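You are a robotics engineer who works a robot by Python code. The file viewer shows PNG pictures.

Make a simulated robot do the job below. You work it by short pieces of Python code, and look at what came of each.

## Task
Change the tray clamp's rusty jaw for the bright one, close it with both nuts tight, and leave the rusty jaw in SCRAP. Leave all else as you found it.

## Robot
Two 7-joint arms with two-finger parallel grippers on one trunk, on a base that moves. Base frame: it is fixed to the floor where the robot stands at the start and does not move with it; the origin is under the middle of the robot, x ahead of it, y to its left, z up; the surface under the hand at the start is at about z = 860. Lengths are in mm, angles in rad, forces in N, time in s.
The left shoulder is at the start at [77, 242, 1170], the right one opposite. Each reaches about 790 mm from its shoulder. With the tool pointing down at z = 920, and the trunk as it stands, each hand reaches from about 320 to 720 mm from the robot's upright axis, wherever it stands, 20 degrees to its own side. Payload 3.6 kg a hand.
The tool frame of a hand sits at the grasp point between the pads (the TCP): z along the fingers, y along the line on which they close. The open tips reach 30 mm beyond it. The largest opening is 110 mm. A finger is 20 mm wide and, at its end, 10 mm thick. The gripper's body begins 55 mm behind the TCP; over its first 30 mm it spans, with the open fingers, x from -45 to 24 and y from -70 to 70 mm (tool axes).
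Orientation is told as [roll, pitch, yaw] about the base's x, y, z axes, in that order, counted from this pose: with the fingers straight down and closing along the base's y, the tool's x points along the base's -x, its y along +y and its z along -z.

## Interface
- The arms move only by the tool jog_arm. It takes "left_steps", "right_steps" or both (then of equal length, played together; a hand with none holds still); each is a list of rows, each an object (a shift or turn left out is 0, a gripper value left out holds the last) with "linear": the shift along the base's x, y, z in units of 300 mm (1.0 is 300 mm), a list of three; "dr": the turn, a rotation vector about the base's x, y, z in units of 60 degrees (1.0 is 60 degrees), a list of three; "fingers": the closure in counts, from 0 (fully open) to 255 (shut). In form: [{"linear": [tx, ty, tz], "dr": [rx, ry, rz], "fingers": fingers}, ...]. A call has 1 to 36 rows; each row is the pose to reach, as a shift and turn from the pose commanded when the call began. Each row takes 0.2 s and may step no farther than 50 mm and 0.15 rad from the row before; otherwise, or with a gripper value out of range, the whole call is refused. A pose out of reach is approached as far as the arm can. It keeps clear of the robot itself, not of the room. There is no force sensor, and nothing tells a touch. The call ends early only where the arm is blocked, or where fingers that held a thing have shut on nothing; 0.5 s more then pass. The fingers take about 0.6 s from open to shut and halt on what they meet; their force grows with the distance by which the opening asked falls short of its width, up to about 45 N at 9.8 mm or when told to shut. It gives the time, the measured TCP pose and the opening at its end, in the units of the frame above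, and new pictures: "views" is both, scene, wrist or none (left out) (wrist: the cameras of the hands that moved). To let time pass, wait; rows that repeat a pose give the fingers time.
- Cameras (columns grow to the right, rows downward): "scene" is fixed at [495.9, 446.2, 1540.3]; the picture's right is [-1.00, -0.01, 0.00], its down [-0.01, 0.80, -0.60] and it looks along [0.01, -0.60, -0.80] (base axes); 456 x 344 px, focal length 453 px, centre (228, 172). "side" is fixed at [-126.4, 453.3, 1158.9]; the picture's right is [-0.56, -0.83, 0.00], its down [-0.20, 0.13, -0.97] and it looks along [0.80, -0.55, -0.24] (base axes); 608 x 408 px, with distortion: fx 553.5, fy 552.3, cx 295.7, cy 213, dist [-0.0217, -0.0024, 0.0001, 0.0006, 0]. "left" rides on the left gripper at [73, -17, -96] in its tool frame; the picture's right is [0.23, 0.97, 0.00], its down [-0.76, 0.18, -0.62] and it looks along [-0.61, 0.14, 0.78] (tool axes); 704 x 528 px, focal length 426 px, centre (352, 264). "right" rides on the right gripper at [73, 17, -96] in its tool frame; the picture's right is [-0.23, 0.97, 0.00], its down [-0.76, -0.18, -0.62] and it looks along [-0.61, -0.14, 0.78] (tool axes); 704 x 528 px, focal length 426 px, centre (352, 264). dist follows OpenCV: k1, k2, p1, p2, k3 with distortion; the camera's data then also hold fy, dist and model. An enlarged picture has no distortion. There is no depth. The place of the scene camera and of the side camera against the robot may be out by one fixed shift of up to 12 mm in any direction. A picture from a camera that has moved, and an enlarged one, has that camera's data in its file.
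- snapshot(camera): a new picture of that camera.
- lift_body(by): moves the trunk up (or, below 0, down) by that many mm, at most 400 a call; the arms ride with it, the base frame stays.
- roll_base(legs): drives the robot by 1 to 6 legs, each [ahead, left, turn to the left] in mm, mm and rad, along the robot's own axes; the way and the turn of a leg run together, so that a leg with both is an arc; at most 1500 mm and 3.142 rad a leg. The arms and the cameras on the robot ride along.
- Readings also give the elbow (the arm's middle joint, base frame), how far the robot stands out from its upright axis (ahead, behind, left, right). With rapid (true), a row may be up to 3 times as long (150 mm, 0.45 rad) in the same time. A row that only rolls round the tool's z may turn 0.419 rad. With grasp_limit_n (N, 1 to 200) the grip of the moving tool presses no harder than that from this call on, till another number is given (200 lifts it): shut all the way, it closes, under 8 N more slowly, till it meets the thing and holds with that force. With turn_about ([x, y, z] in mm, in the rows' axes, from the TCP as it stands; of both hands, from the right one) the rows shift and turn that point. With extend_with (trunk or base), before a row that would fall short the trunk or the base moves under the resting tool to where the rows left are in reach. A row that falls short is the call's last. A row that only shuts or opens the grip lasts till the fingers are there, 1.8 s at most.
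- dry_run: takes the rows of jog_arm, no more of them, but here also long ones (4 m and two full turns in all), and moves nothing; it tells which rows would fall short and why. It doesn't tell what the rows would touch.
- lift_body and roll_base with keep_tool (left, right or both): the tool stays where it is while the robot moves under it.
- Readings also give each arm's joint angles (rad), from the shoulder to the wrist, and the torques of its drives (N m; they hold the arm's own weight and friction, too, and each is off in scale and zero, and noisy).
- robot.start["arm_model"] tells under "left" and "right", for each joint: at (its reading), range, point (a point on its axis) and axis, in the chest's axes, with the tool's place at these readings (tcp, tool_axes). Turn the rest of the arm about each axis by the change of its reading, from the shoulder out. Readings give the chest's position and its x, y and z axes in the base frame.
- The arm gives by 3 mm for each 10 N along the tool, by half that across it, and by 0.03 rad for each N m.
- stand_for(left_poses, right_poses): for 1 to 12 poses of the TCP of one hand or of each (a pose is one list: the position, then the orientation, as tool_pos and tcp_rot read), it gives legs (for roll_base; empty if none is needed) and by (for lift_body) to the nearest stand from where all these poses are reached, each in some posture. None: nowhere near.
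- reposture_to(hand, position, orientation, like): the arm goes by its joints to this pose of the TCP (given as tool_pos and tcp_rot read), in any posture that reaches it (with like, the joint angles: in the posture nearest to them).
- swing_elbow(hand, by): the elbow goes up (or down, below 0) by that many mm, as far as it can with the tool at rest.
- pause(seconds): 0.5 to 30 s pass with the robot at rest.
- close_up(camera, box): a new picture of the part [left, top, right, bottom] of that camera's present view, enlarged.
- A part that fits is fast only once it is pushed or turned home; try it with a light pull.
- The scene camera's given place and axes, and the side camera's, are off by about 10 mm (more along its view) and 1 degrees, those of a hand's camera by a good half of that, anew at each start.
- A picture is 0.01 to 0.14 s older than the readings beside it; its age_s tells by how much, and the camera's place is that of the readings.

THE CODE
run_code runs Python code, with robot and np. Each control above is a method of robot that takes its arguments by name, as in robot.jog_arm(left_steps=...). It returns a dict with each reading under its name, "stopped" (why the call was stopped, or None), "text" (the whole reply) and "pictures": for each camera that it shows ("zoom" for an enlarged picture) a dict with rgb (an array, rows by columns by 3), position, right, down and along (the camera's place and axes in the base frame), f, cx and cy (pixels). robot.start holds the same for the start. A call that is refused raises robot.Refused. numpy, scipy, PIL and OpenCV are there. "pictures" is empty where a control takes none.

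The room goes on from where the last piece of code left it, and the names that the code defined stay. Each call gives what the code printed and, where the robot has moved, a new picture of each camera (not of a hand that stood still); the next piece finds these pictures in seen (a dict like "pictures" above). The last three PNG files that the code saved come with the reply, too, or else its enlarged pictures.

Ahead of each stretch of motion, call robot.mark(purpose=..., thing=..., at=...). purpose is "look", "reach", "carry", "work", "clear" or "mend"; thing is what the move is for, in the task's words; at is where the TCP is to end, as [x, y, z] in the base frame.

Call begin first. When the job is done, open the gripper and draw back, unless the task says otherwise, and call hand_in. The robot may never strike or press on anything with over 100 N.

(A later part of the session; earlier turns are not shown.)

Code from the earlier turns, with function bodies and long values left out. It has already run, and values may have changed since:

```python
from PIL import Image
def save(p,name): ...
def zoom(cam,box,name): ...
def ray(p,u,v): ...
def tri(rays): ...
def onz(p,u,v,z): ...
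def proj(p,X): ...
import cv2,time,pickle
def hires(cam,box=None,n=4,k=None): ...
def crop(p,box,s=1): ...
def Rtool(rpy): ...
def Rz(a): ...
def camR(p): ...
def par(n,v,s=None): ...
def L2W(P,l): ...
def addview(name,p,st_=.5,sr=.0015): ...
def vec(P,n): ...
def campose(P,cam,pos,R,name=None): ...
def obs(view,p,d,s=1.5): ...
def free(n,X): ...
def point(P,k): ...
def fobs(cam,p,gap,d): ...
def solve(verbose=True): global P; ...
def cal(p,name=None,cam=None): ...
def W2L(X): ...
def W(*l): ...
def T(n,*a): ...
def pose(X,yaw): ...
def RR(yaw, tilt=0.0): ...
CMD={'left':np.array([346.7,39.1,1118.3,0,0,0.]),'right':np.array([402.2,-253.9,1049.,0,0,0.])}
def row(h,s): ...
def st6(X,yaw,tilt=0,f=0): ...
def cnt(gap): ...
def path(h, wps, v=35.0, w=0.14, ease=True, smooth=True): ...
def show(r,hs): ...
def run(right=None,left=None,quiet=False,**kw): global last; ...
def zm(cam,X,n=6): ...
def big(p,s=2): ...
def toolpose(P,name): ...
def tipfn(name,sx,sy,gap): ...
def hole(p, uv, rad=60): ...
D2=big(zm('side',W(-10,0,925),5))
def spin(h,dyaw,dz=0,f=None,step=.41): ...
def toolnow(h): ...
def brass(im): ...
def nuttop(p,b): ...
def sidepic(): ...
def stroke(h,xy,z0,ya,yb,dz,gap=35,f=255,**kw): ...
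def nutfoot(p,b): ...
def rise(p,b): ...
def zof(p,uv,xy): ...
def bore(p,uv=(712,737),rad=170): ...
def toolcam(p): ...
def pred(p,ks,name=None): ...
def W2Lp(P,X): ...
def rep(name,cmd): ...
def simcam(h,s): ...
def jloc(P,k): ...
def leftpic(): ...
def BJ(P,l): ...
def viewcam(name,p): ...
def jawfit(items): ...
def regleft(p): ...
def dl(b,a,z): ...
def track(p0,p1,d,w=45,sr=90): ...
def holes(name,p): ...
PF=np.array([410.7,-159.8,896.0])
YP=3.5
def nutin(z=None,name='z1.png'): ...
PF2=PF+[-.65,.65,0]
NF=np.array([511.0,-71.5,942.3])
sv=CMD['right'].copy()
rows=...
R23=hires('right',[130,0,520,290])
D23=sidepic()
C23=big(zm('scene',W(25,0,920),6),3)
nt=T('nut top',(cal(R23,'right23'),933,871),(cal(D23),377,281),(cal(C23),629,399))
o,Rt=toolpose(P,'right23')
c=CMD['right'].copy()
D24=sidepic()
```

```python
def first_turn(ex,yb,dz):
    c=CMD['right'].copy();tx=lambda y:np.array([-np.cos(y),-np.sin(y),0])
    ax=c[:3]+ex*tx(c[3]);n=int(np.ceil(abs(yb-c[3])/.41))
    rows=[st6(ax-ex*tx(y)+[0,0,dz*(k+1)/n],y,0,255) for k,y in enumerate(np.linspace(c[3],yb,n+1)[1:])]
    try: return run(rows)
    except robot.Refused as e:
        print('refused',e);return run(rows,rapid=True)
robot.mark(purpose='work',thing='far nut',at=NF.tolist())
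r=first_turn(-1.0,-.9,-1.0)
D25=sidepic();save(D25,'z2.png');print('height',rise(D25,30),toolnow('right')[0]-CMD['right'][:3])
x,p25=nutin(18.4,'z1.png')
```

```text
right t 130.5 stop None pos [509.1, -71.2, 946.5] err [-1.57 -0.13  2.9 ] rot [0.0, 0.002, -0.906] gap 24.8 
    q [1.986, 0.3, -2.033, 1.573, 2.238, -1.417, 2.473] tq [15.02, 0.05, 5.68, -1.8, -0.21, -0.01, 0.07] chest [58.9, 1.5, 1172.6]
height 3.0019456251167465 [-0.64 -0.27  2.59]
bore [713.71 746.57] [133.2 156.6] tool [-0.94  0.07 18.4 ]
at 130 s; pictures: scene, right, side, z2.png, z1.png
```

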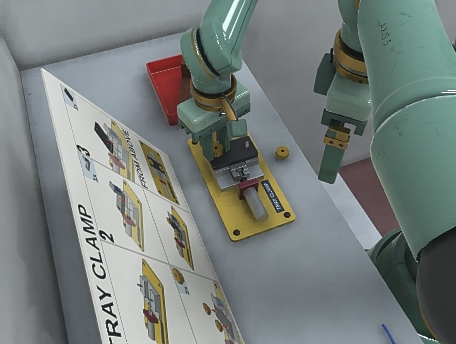

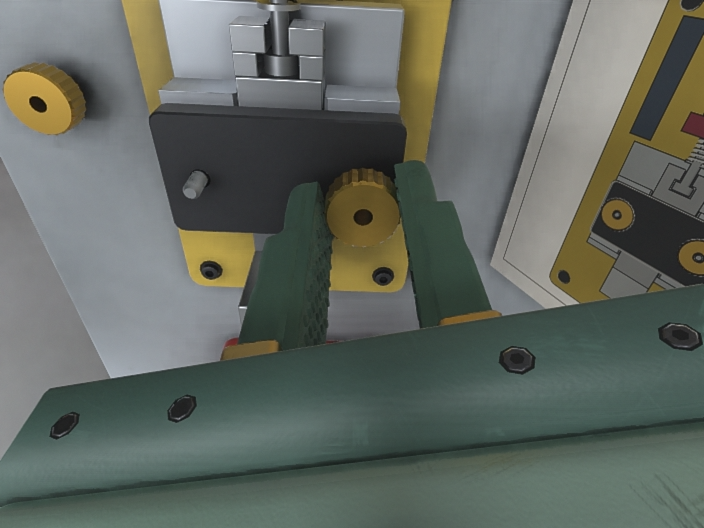

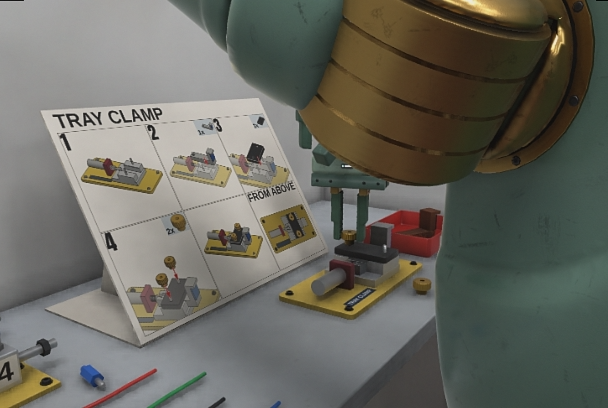

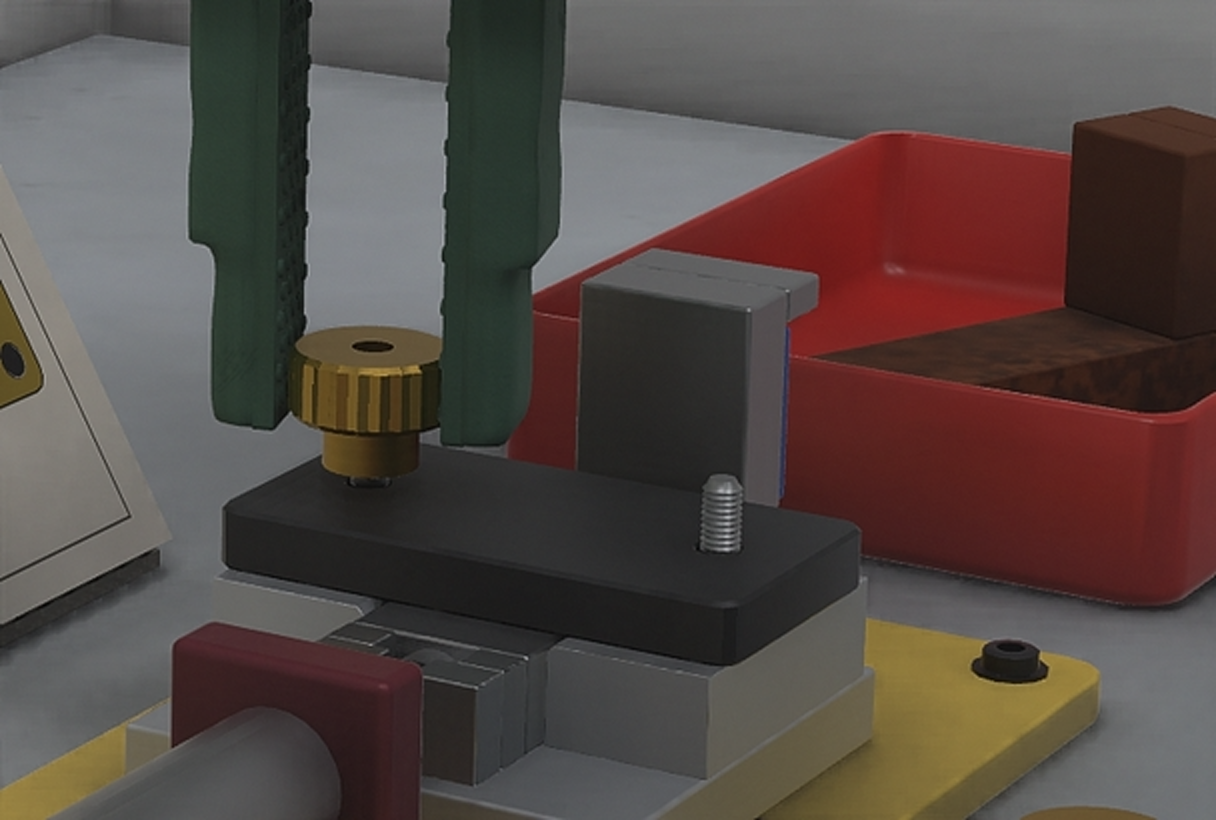

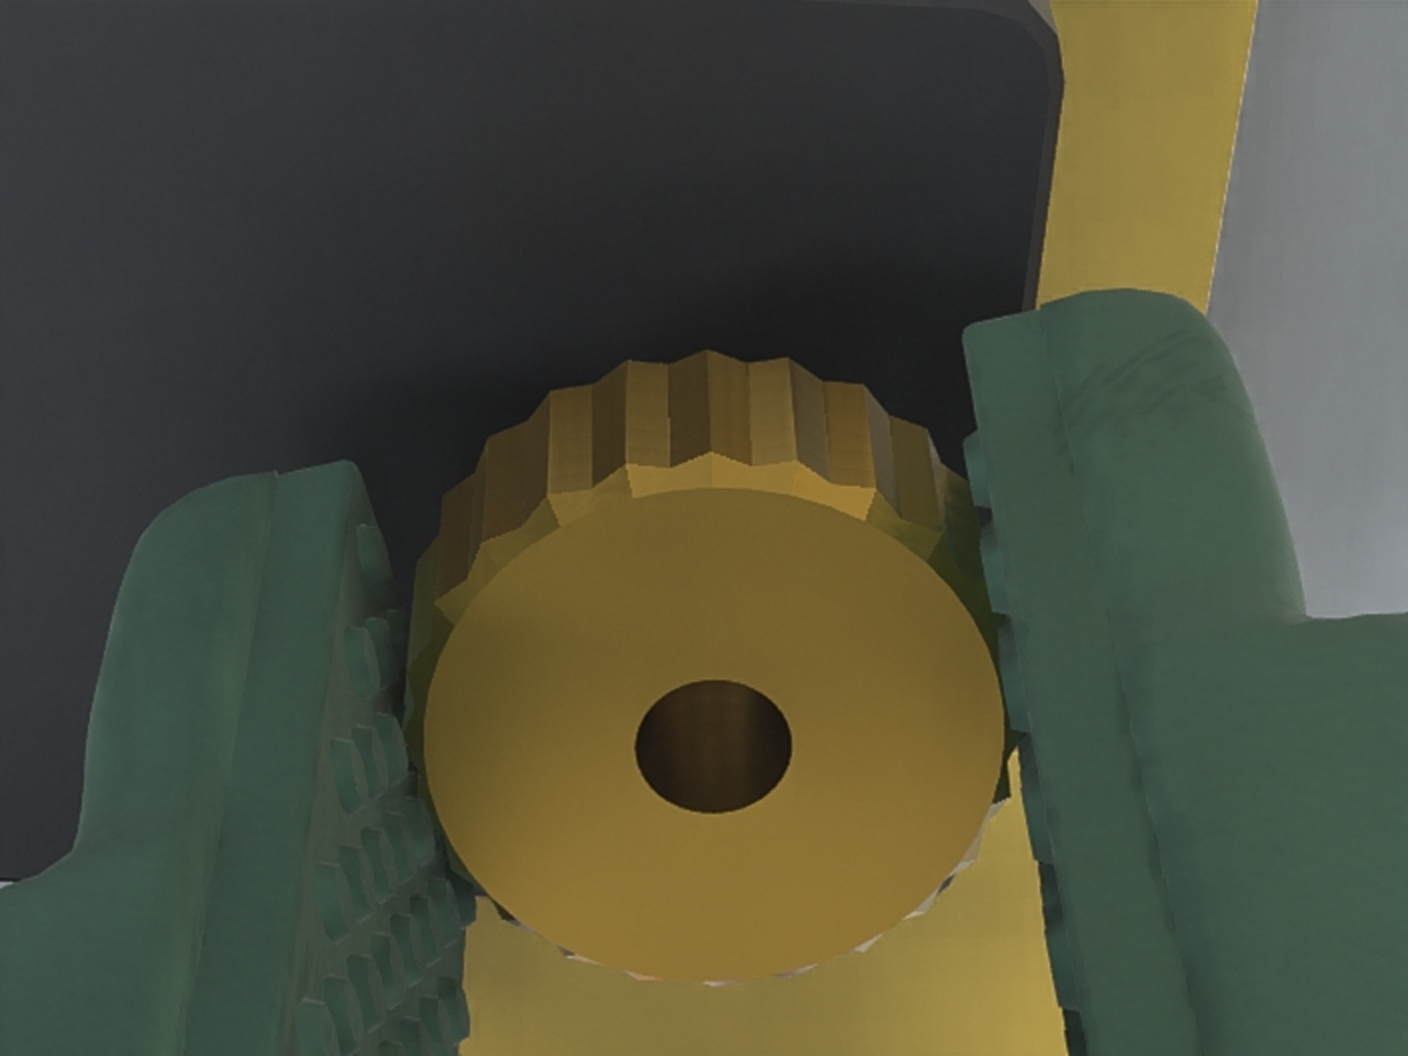

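```python
NF=np.array([511.2,-71.7,942.0]);hh=3.11
for i in range(3):
    r=stroke('right',NF,NF[2]+hh,4.7,-.9,-.95);hh-=.89
    D=sidepic();h_=rise(D,30);print('height',h_,'expected',hh,r['right_elbow'])
    if abs(h_+.12-hh)>.4: break
save(D,'z2.png');x,p26=nutin(18.2,'z1.png')
```

```text
right t 137.8 stop None pos [509.7, -71.8, 945.3] err [-1.5  -0.1   1.14] rot [0.001, 0.003, -0.902] gap 24.2 
    q [1.974, 0.305, -2.021, 1.571, 2.229, -1.428, 2.475] tq [14.55, 0.42, 6.05, -0.54, 0.32, -0.07, -0.07] chest [59.1, -1.1, 1173.3]
height 2.097884780486993 expected 2.2199999999999998 [376.0, -310.3, 1232.9]
right t 145.1 stop None pos [509.5, -72.4, 944.2] err [-1.7  -0.7   0.93] rot [0.002, -0.001, -0.904] gap 24.2 
    q [1.988, 0.3, -2.039, 1.576, 2.231, -1.408, 2.473] tq [16.04, -0.59, 6.65, -0.97, 0.25, -0.04, 0.01] chest [59.4, 0.3, 1173.0]
height 1.1822334122081395 expected 1.3299999999999996 [378.2, -309.5, 1235.1]
right t 152.3 stop None pos [509.4, -69.7, 943.3] err [-1.8   2.    0.92] rot [-0.003, 0.003, -0.902] gap 25.0 
    q [1.979, 0.302, -2.035, 1.571, 2.231, -1.412, 2.47] tq [15.13, 0.22, 5.62, -1.39, 0.24, -0.54, 0.08] chest [58.2, 0.5, 1173.5]
height 0.25499152028018696 expected 0.4399999999999996 [381.1, -309.5, 1228.9]
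bore [711.63 737.37] [132.6 157.1] tool [-0.36  0.11 18.2 ]
at 152 s; pictures: scene, side, z2.png, z1.png
```

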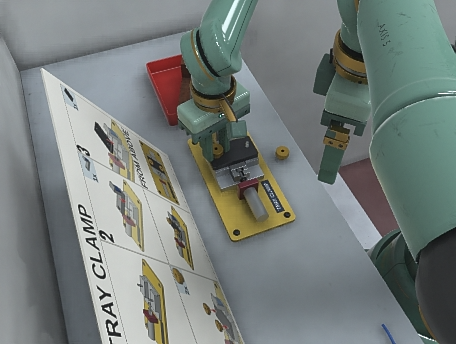

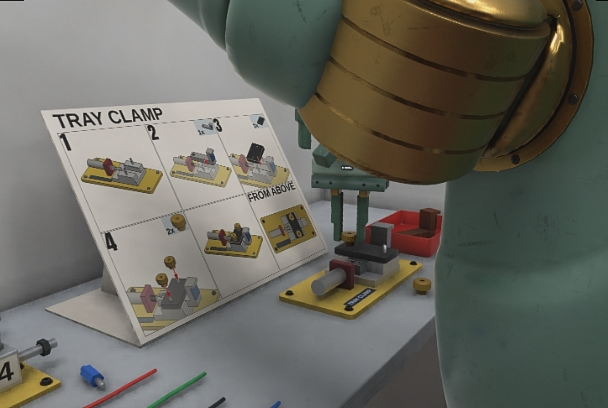

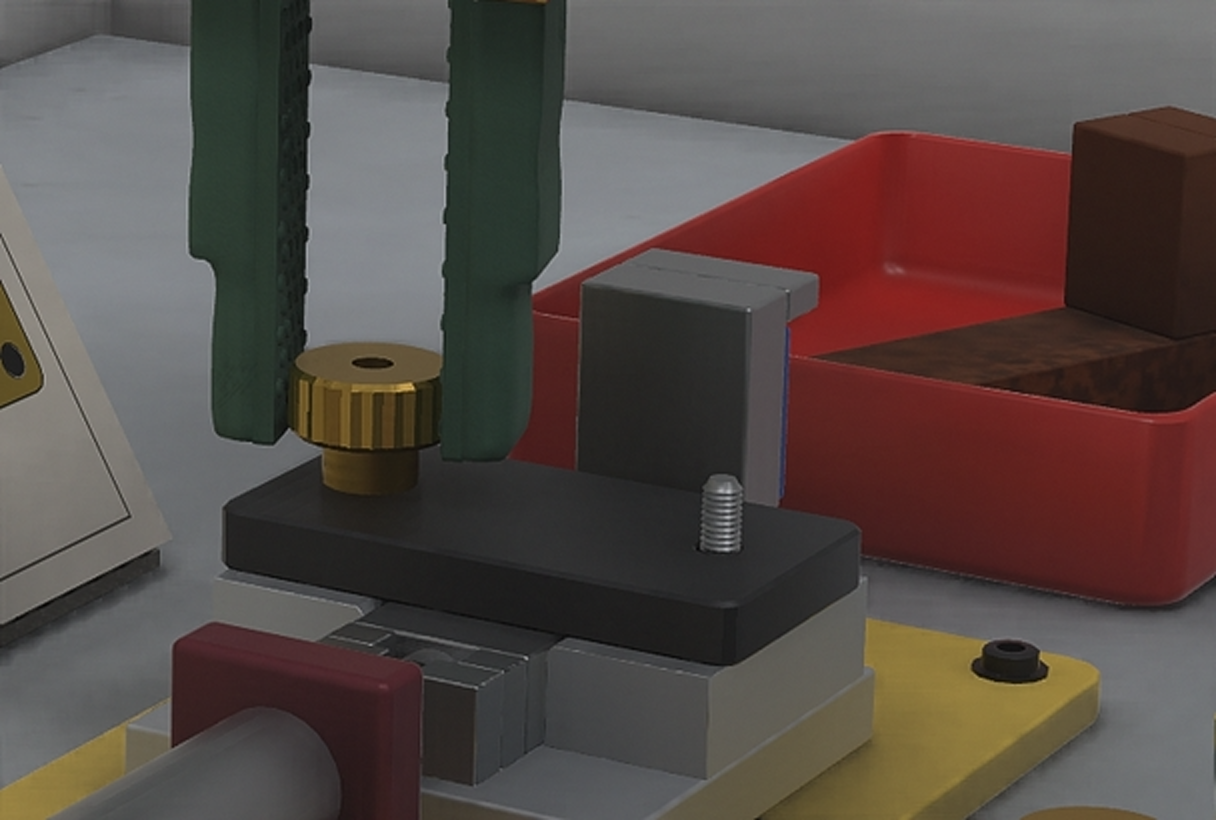

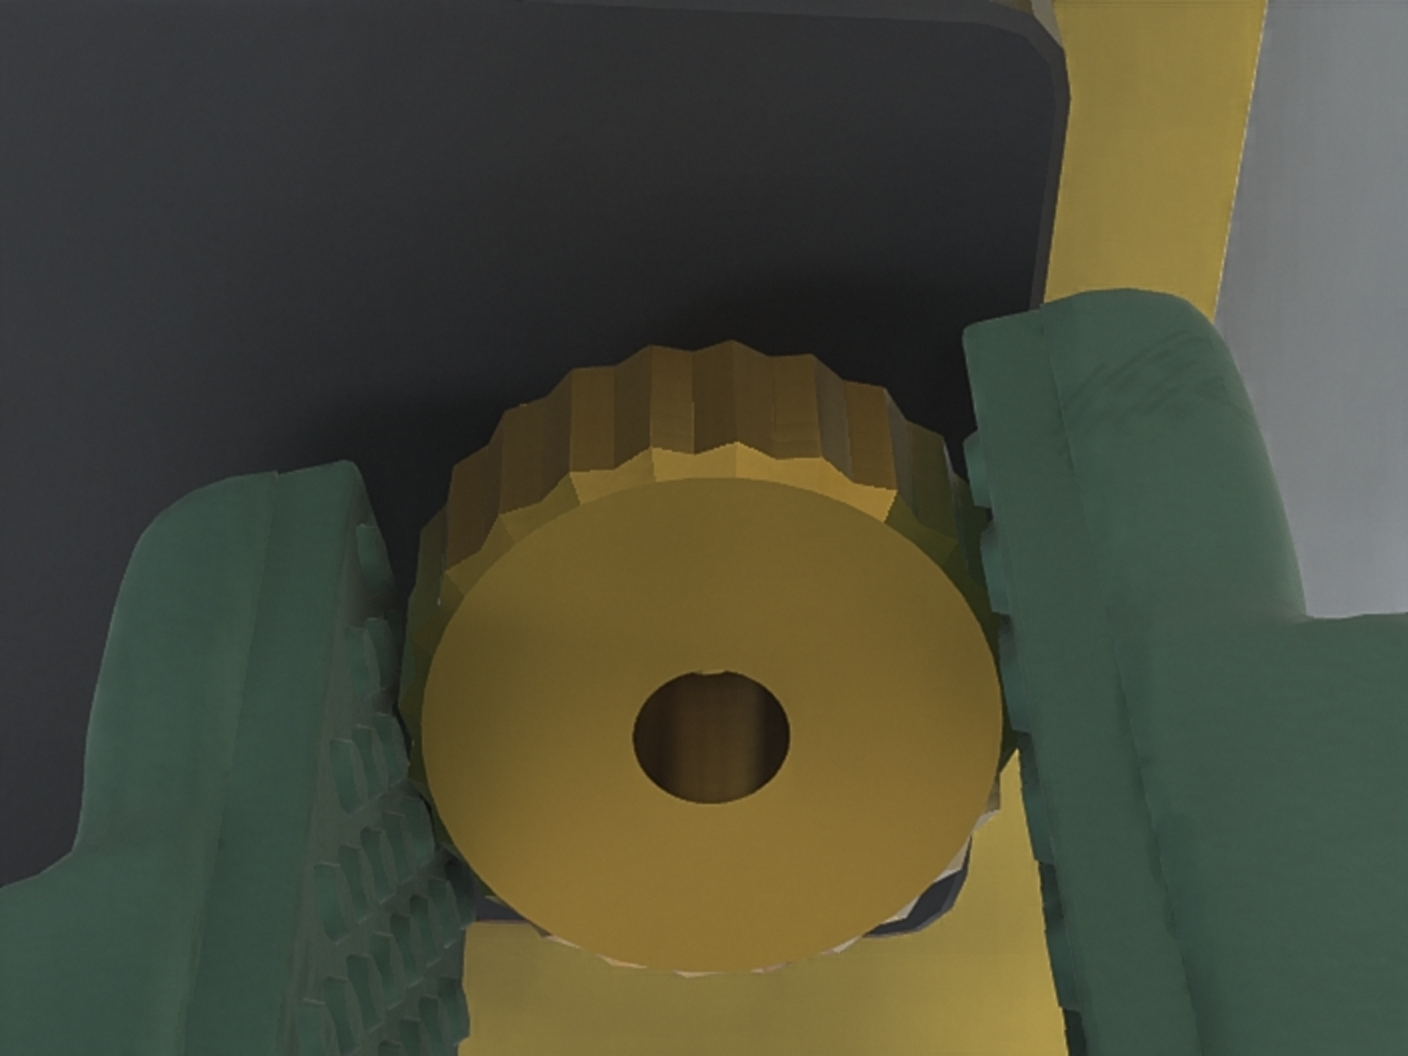

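```python
r=stroke('right',NF,NF[2]+.45,4.0,1.55,-.42)
def tq(r): return r['right_joint torques'][6]
def lag(r): return (r['right_tcp_rot'][2]-CMD['right'][3]+np.pi)%(2*np.pi)-np.pi
def knurl():
    p=big(zm('right',(362,190),4));return p['rgb'][300:620,380:1040]
KN=[knurl()]
for i in range(5):
    if abs(tq(r))>.25: break
    r=run(spin('right',-.3,-.04),quiet=True);KN.append(knurl());print('yaw',CMD['right'][3],'tq',tq(r),'lag',lag(r),'gap',r['right_finger_gap'])
Image.fromarray(np.vstack(KN[-3:])).save('z1.png');D=sidepic();save(D,'z2.png')
```

```text
right t 157.6 stop None pos [509.4, -70.7, 943.7] err [-1.8   1.    1.67] rot [-0.004, 0.002, 1.547] gap 24.0 
    q [1.674, 0.375, -1.613, 1.573, 2.089, -1.826, 0.23] tq [15.35, 0.41, 6.51, 0.68, 0.14, -0.37, 0.06] chest [58.2, 0.5, 1173.5]
yaw 1.2499999999999998 tq 0.15 lag -0.0009999999999994458 gap 24.0
yaw 0.9499999999999997 tq 0.4 lag 0.009000000000000341 gap 24.0
at 159 s; pictures: scene, right, side, z1.png, z2.png
```

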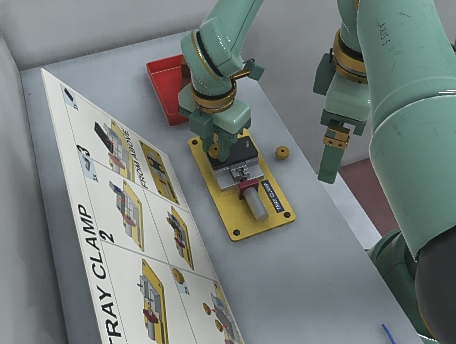

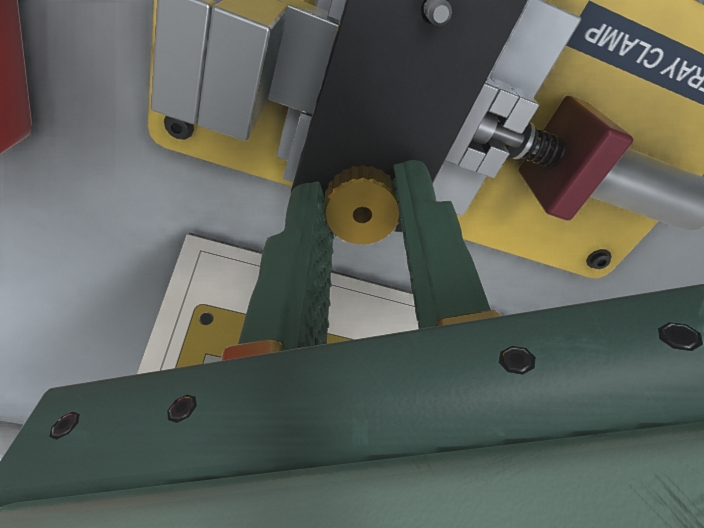

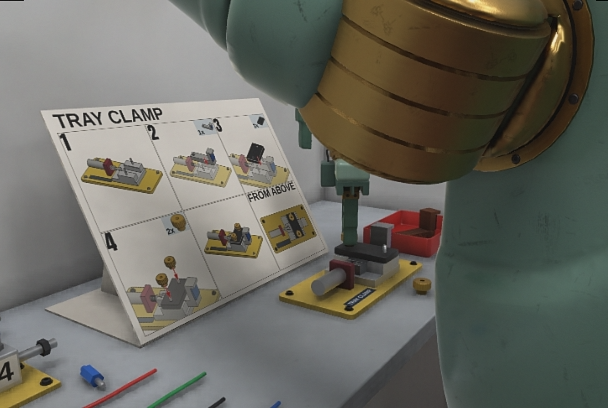

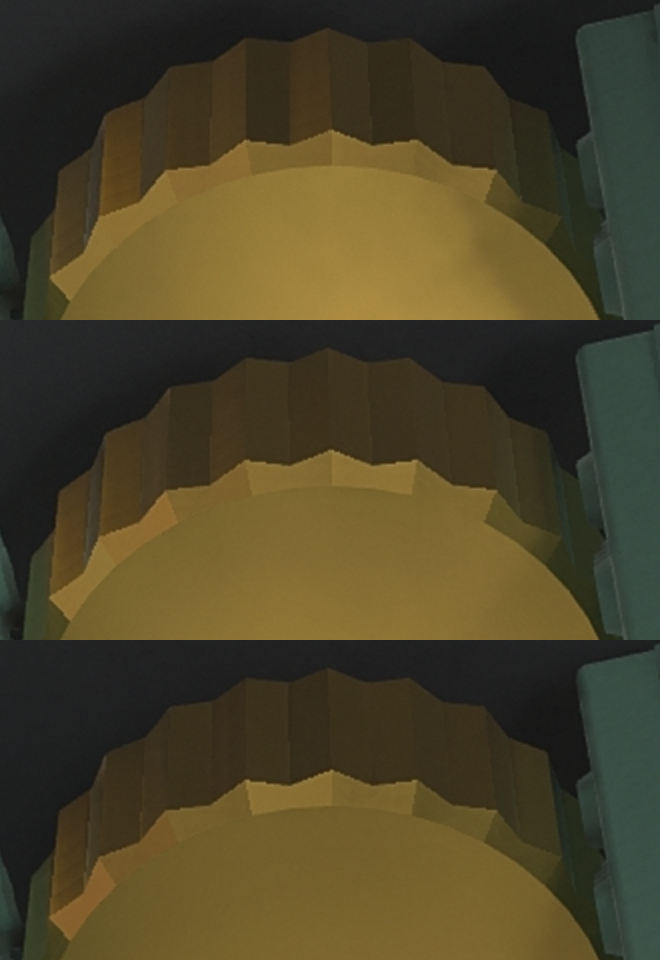

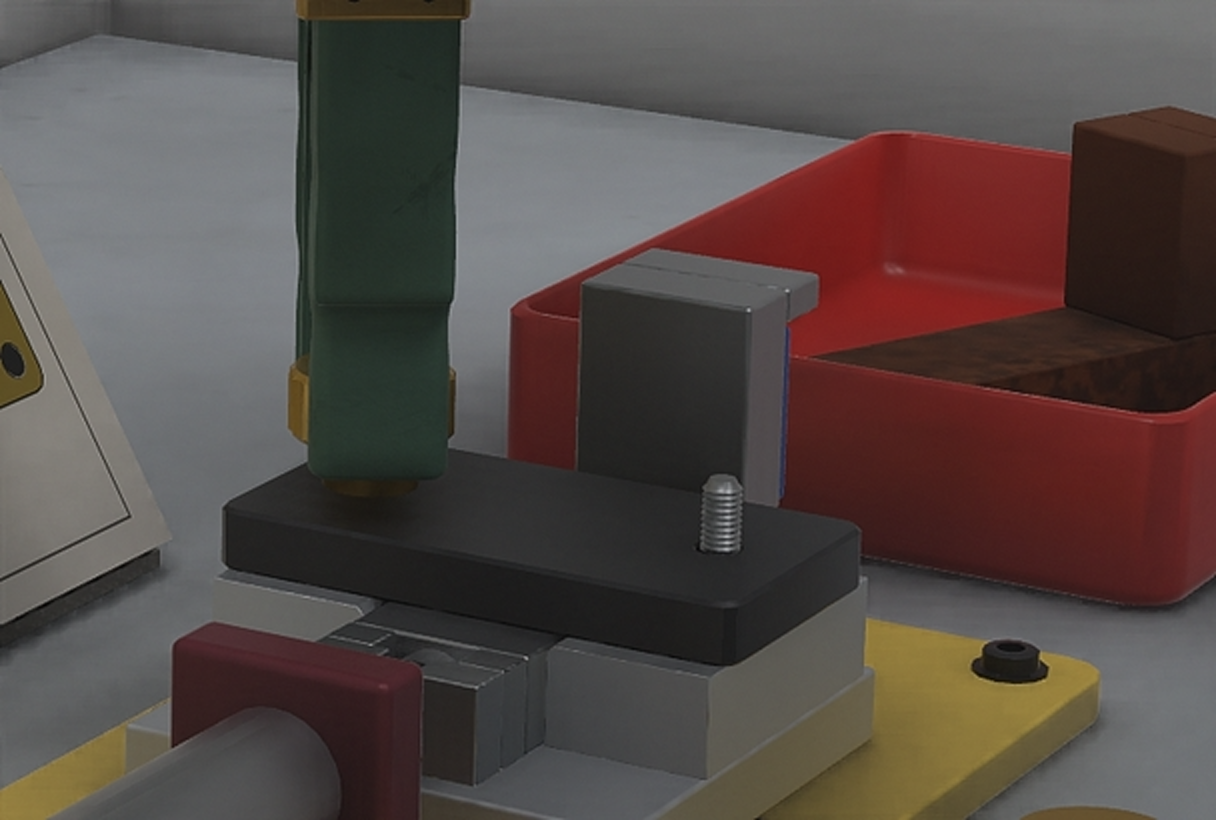

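```python
KN=KN[-1:]
for i in range(3):
    t0=tq(r)
    r=run(spin('right',-.17,-.02),quiet=True);KN.append(knurl());print('yaw',CMD['right'][3],'tq',tq(r),'lag',lag(r),'gap',r['right_finger_gap'])
    if tq(r)>.9 or tq(r)<t0+.02: break
Image.fromarray(np.vstack(KN)).save('z1.png')
```

```text
yaw 0.7799999999999997 tq 0.49 lag 0.020000000000000462 gap 24.3
yaw 0.6099999999999997 tq 0.54 lag 0.01600000000000046 gap 24.5
yaw 0.4399999999999996 tq 0.33 lag 0.011000000000000565 gap 25.0
at 160 s; pictures: scene, right, side, z1.png
```

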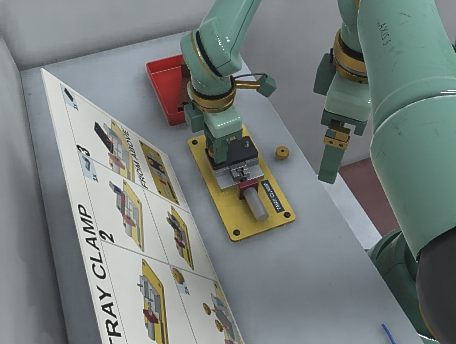

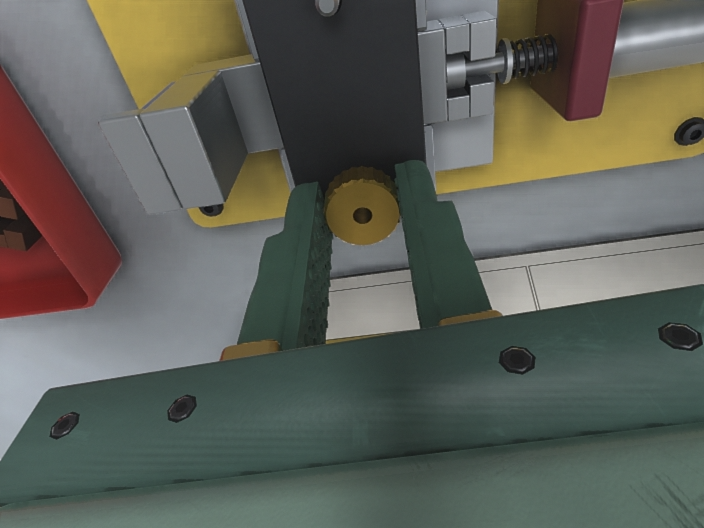

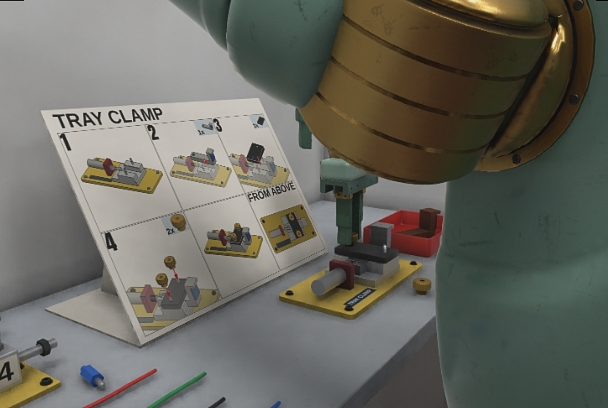

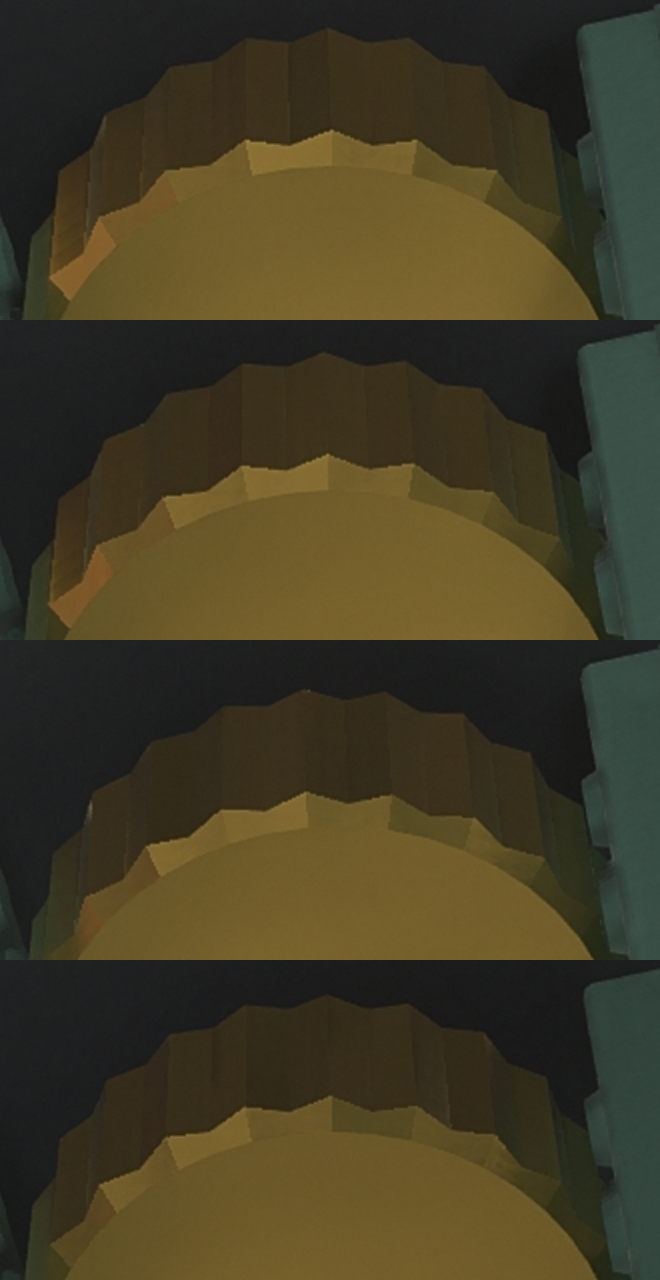

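```python
g=cnt(40);c=CMD['right'].copy();c[5]=g
PN=np.r_[point(P,'nN')[:2]+[.2,.2],896.0]
robot.mark(purpose='clear',thing='far nut',at=(NF+[0,0,30]).tolist())
r=run([c,c+[0,0,8,0,0,0],c+[0,0,24,.1,0,0]],quiet=True)
robot.mark(purpose='reach',thing='near nut',at=PN.tolist())
rows=path('right',[st6(W(5,5,978),1.1,0,g),st6(W(-70,14,968),2.5,0,g),st6(PN+[0,0,35],YP,0,g),st6(PN+[0,0,5],YP,0,g)],v=22,w=.36)+[st6(PN,YP,0,g)]
print(robot.dry_run(right_steps=[row('right',x) for x in rows])['text'])
r=run(rows,rapid=True)
x,p27=nutin(None,'z1.png');print(onz(toolcam(p27),*bore(p27)[0],18.2))
D27=sidepic();save(D27,'z2.png')
def subshift(a,b,box):
    x0,y0,x1,y1=box
    def G(p):
        g=cv2.GaussianBlur(cv2.cvtColor(p['rgb'],cv2.COLOR_RGB2GRAY).astype(np.float32),(0,0),1.2);return g
    Wm=np.array([[1,0,x0],[0,1,y0]],np.float32)
    cc,Wm=cv2.findTransformECC(G(a)[y0:y1,x0:x1],G(b),Wm,cv2.MOTION_TRANSLATION,(3,100,1e-6),None,1)
    return round(cc,3),Wm[:,2]-[x0,y0]
print('far nut top vs start',subshift(D2,D27,(335,352,410,380)),'screw',subshift(D2,D27,(965,630,1055,690)))
```

```text
every row is in reach
right t 164.4 stop None pos [385.6, -106.3, 897.5] err [-2.29 -0.67  1.5 ] rot [0.0, -0.004, -2.779] gap 39.8 
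    q [1.26, 0.572, -1.344, 2.107, 1.962, -2.154, -1.297] tq [11.49, 0.05, 6.44, 3.17, -0.15, 0.0, 0.09] chest [56.9, -0.0, 1174.6]
bore [697.19 722.77] [133.1 156.4] tool [ 0.61 -0.29 17.96]
[ 0.46 -0.32 18.2 ]
Traceback (most recent call last):
  File "code55", line 19, in <module>
    print('far nut top vs start',subshift(D2,D27,(335,352,410,380)),'screw',subshift(D2,D27,(965,630,1055,690)))
                                                                            ~~~~~~~~^^^^^^^^^^^^^^^^^^^^^^^^^^^
  File "code55", line 17, in subshift
    cc,Wm=cv2.findTransformECC(G(a)[y0:y1,x0:x1],G(b),Wm,cv2.MOTION_TRANSLATION,(3,100,1e-6),None,1)
          ~~~~~~~~~~~~~~~~~~~~^^^^^^^^^^^^^^^^^^^^^^^^^^^^^^^^^^^^^^^^^^^^^^^^^^^^^^^^^^^^^^^^^^^^^^
cv2.error: OpenCV(4.12.0) /io/opencv/modules/video/src/ecc.cpp:589: error: (-7:Iterations do not converge) The algorithm stopped before its convergence. The correlation is going to be minimized. Images may be uncorrelated or non-overlapped in function 'findTransformECC'
at 164 s; pictures: scene, right, side, z1.png, z2.png
```

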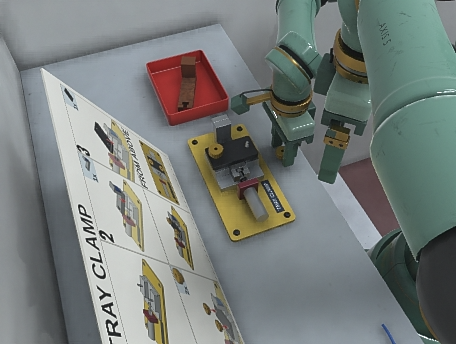

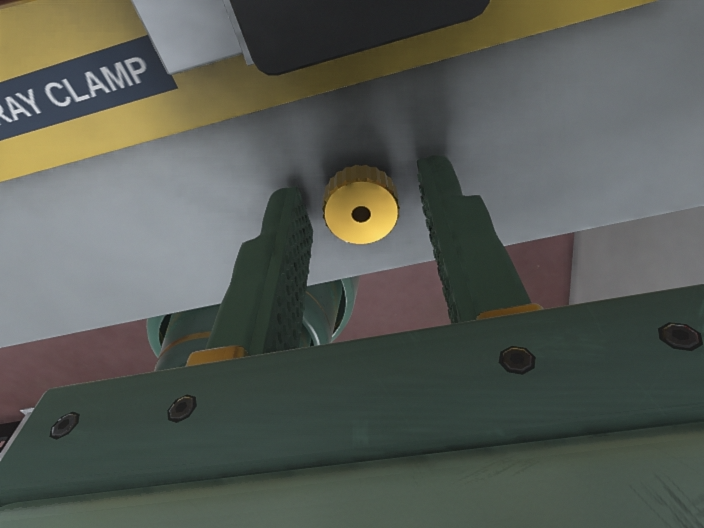

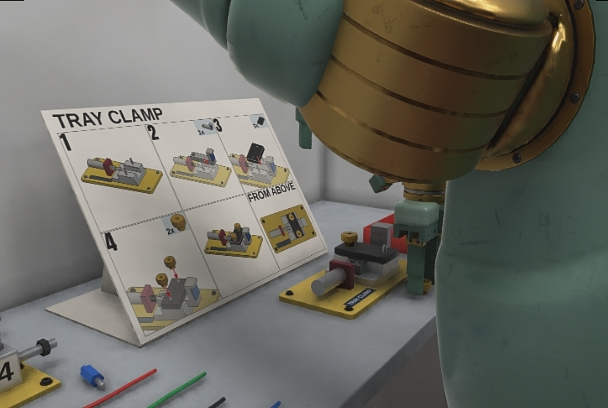

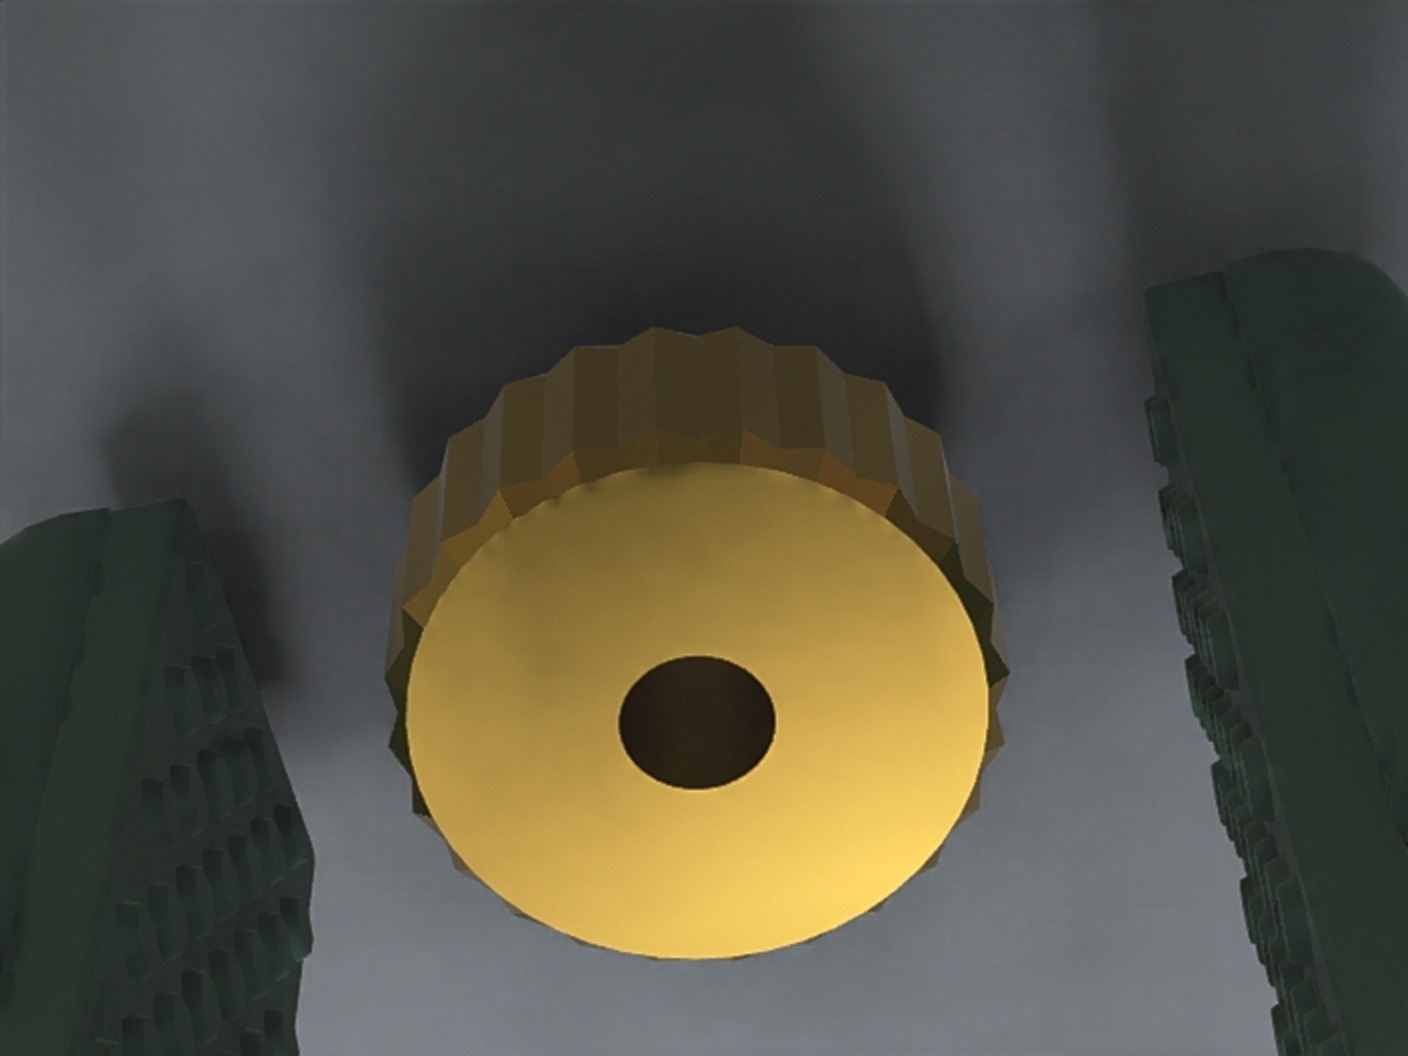

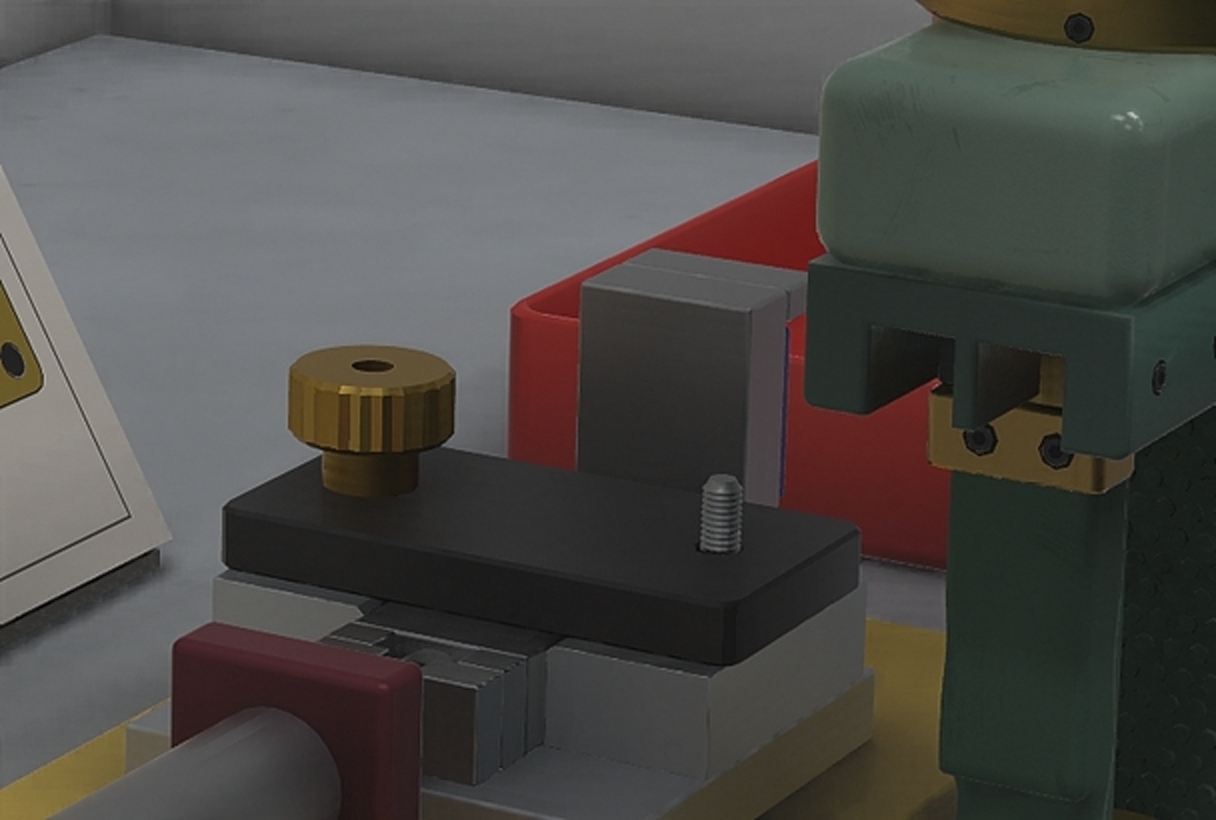

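```python
print('far nut top vs start',subshift(D2,D27,(335,352,410,380)))
NN=np.array([455.8,-94.1,942.0]);PN2=PN+[.25,.4,0]
robot.mark(purpose='carry',thing='near nut',at=(NN+[0,0,4]).tolist())
c=st6(PN2,YP,0,255);sv=CMD['right'].copy();CMD['right']=c
rows=[st6(PN2,YP,0,cnt(32)),c]+path('right',[st6(PN2+[0,0,28],YP+.2,0,255),st6(W(-80,12,957),4.1,0,255),st6(NN+[-8,-2,25],4.66,0,255),st6(NN+[0,0,17],4.7,0,255)],v=22)+[st6(NN+[0,0,12.8],4.7,0,255)];CMD['right']=sv
r=run(rows)
x,p28=nutin(18.2,'z0.png')
R28=hires('right',[200,0,620,290]);save(R28,'z1.png');pred(R28,['nutF','gNL','bNL','sFR','L1','L2'])
D28=sidepic();save(D28,'z2.png');C28=big(zm('scene',W(-10,0,920),6),3);save(C28,'z3.png')
```

```text
far nut top vs start (0.997, array([-0.09,  0.17]))
right t 167.8 stop None pos [454.2, -93.9, 954.7] err [-1.6  0.2 -0.1] rot [0.0, -0.002, -1.579] gap 24.2 
    q [1.307, 0.438, -1.134, 1.861, 2.201, -2.449, -2.471] tq [14.28, -0.12, 6.62, 2.5, -0.05, -0.05, 0.09] chest [57.4, -0.1, 1173.6]
bore [708.06 720.57] [133.6 157.1] tool [ 0.46  0.14 18.2 ]
{'nutF': [1291.0, 349.9], 'gNL': [361.2, 473.2], 'bNL': [205.8, 195.5], 'sFR': [1537.0, 660.6], 'L1': [149.9, 163.8], 'L2': [258.1, 64.2]}
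at 168 s; pictures: scene, right, side, z1.png, z2.png, z3.png
```

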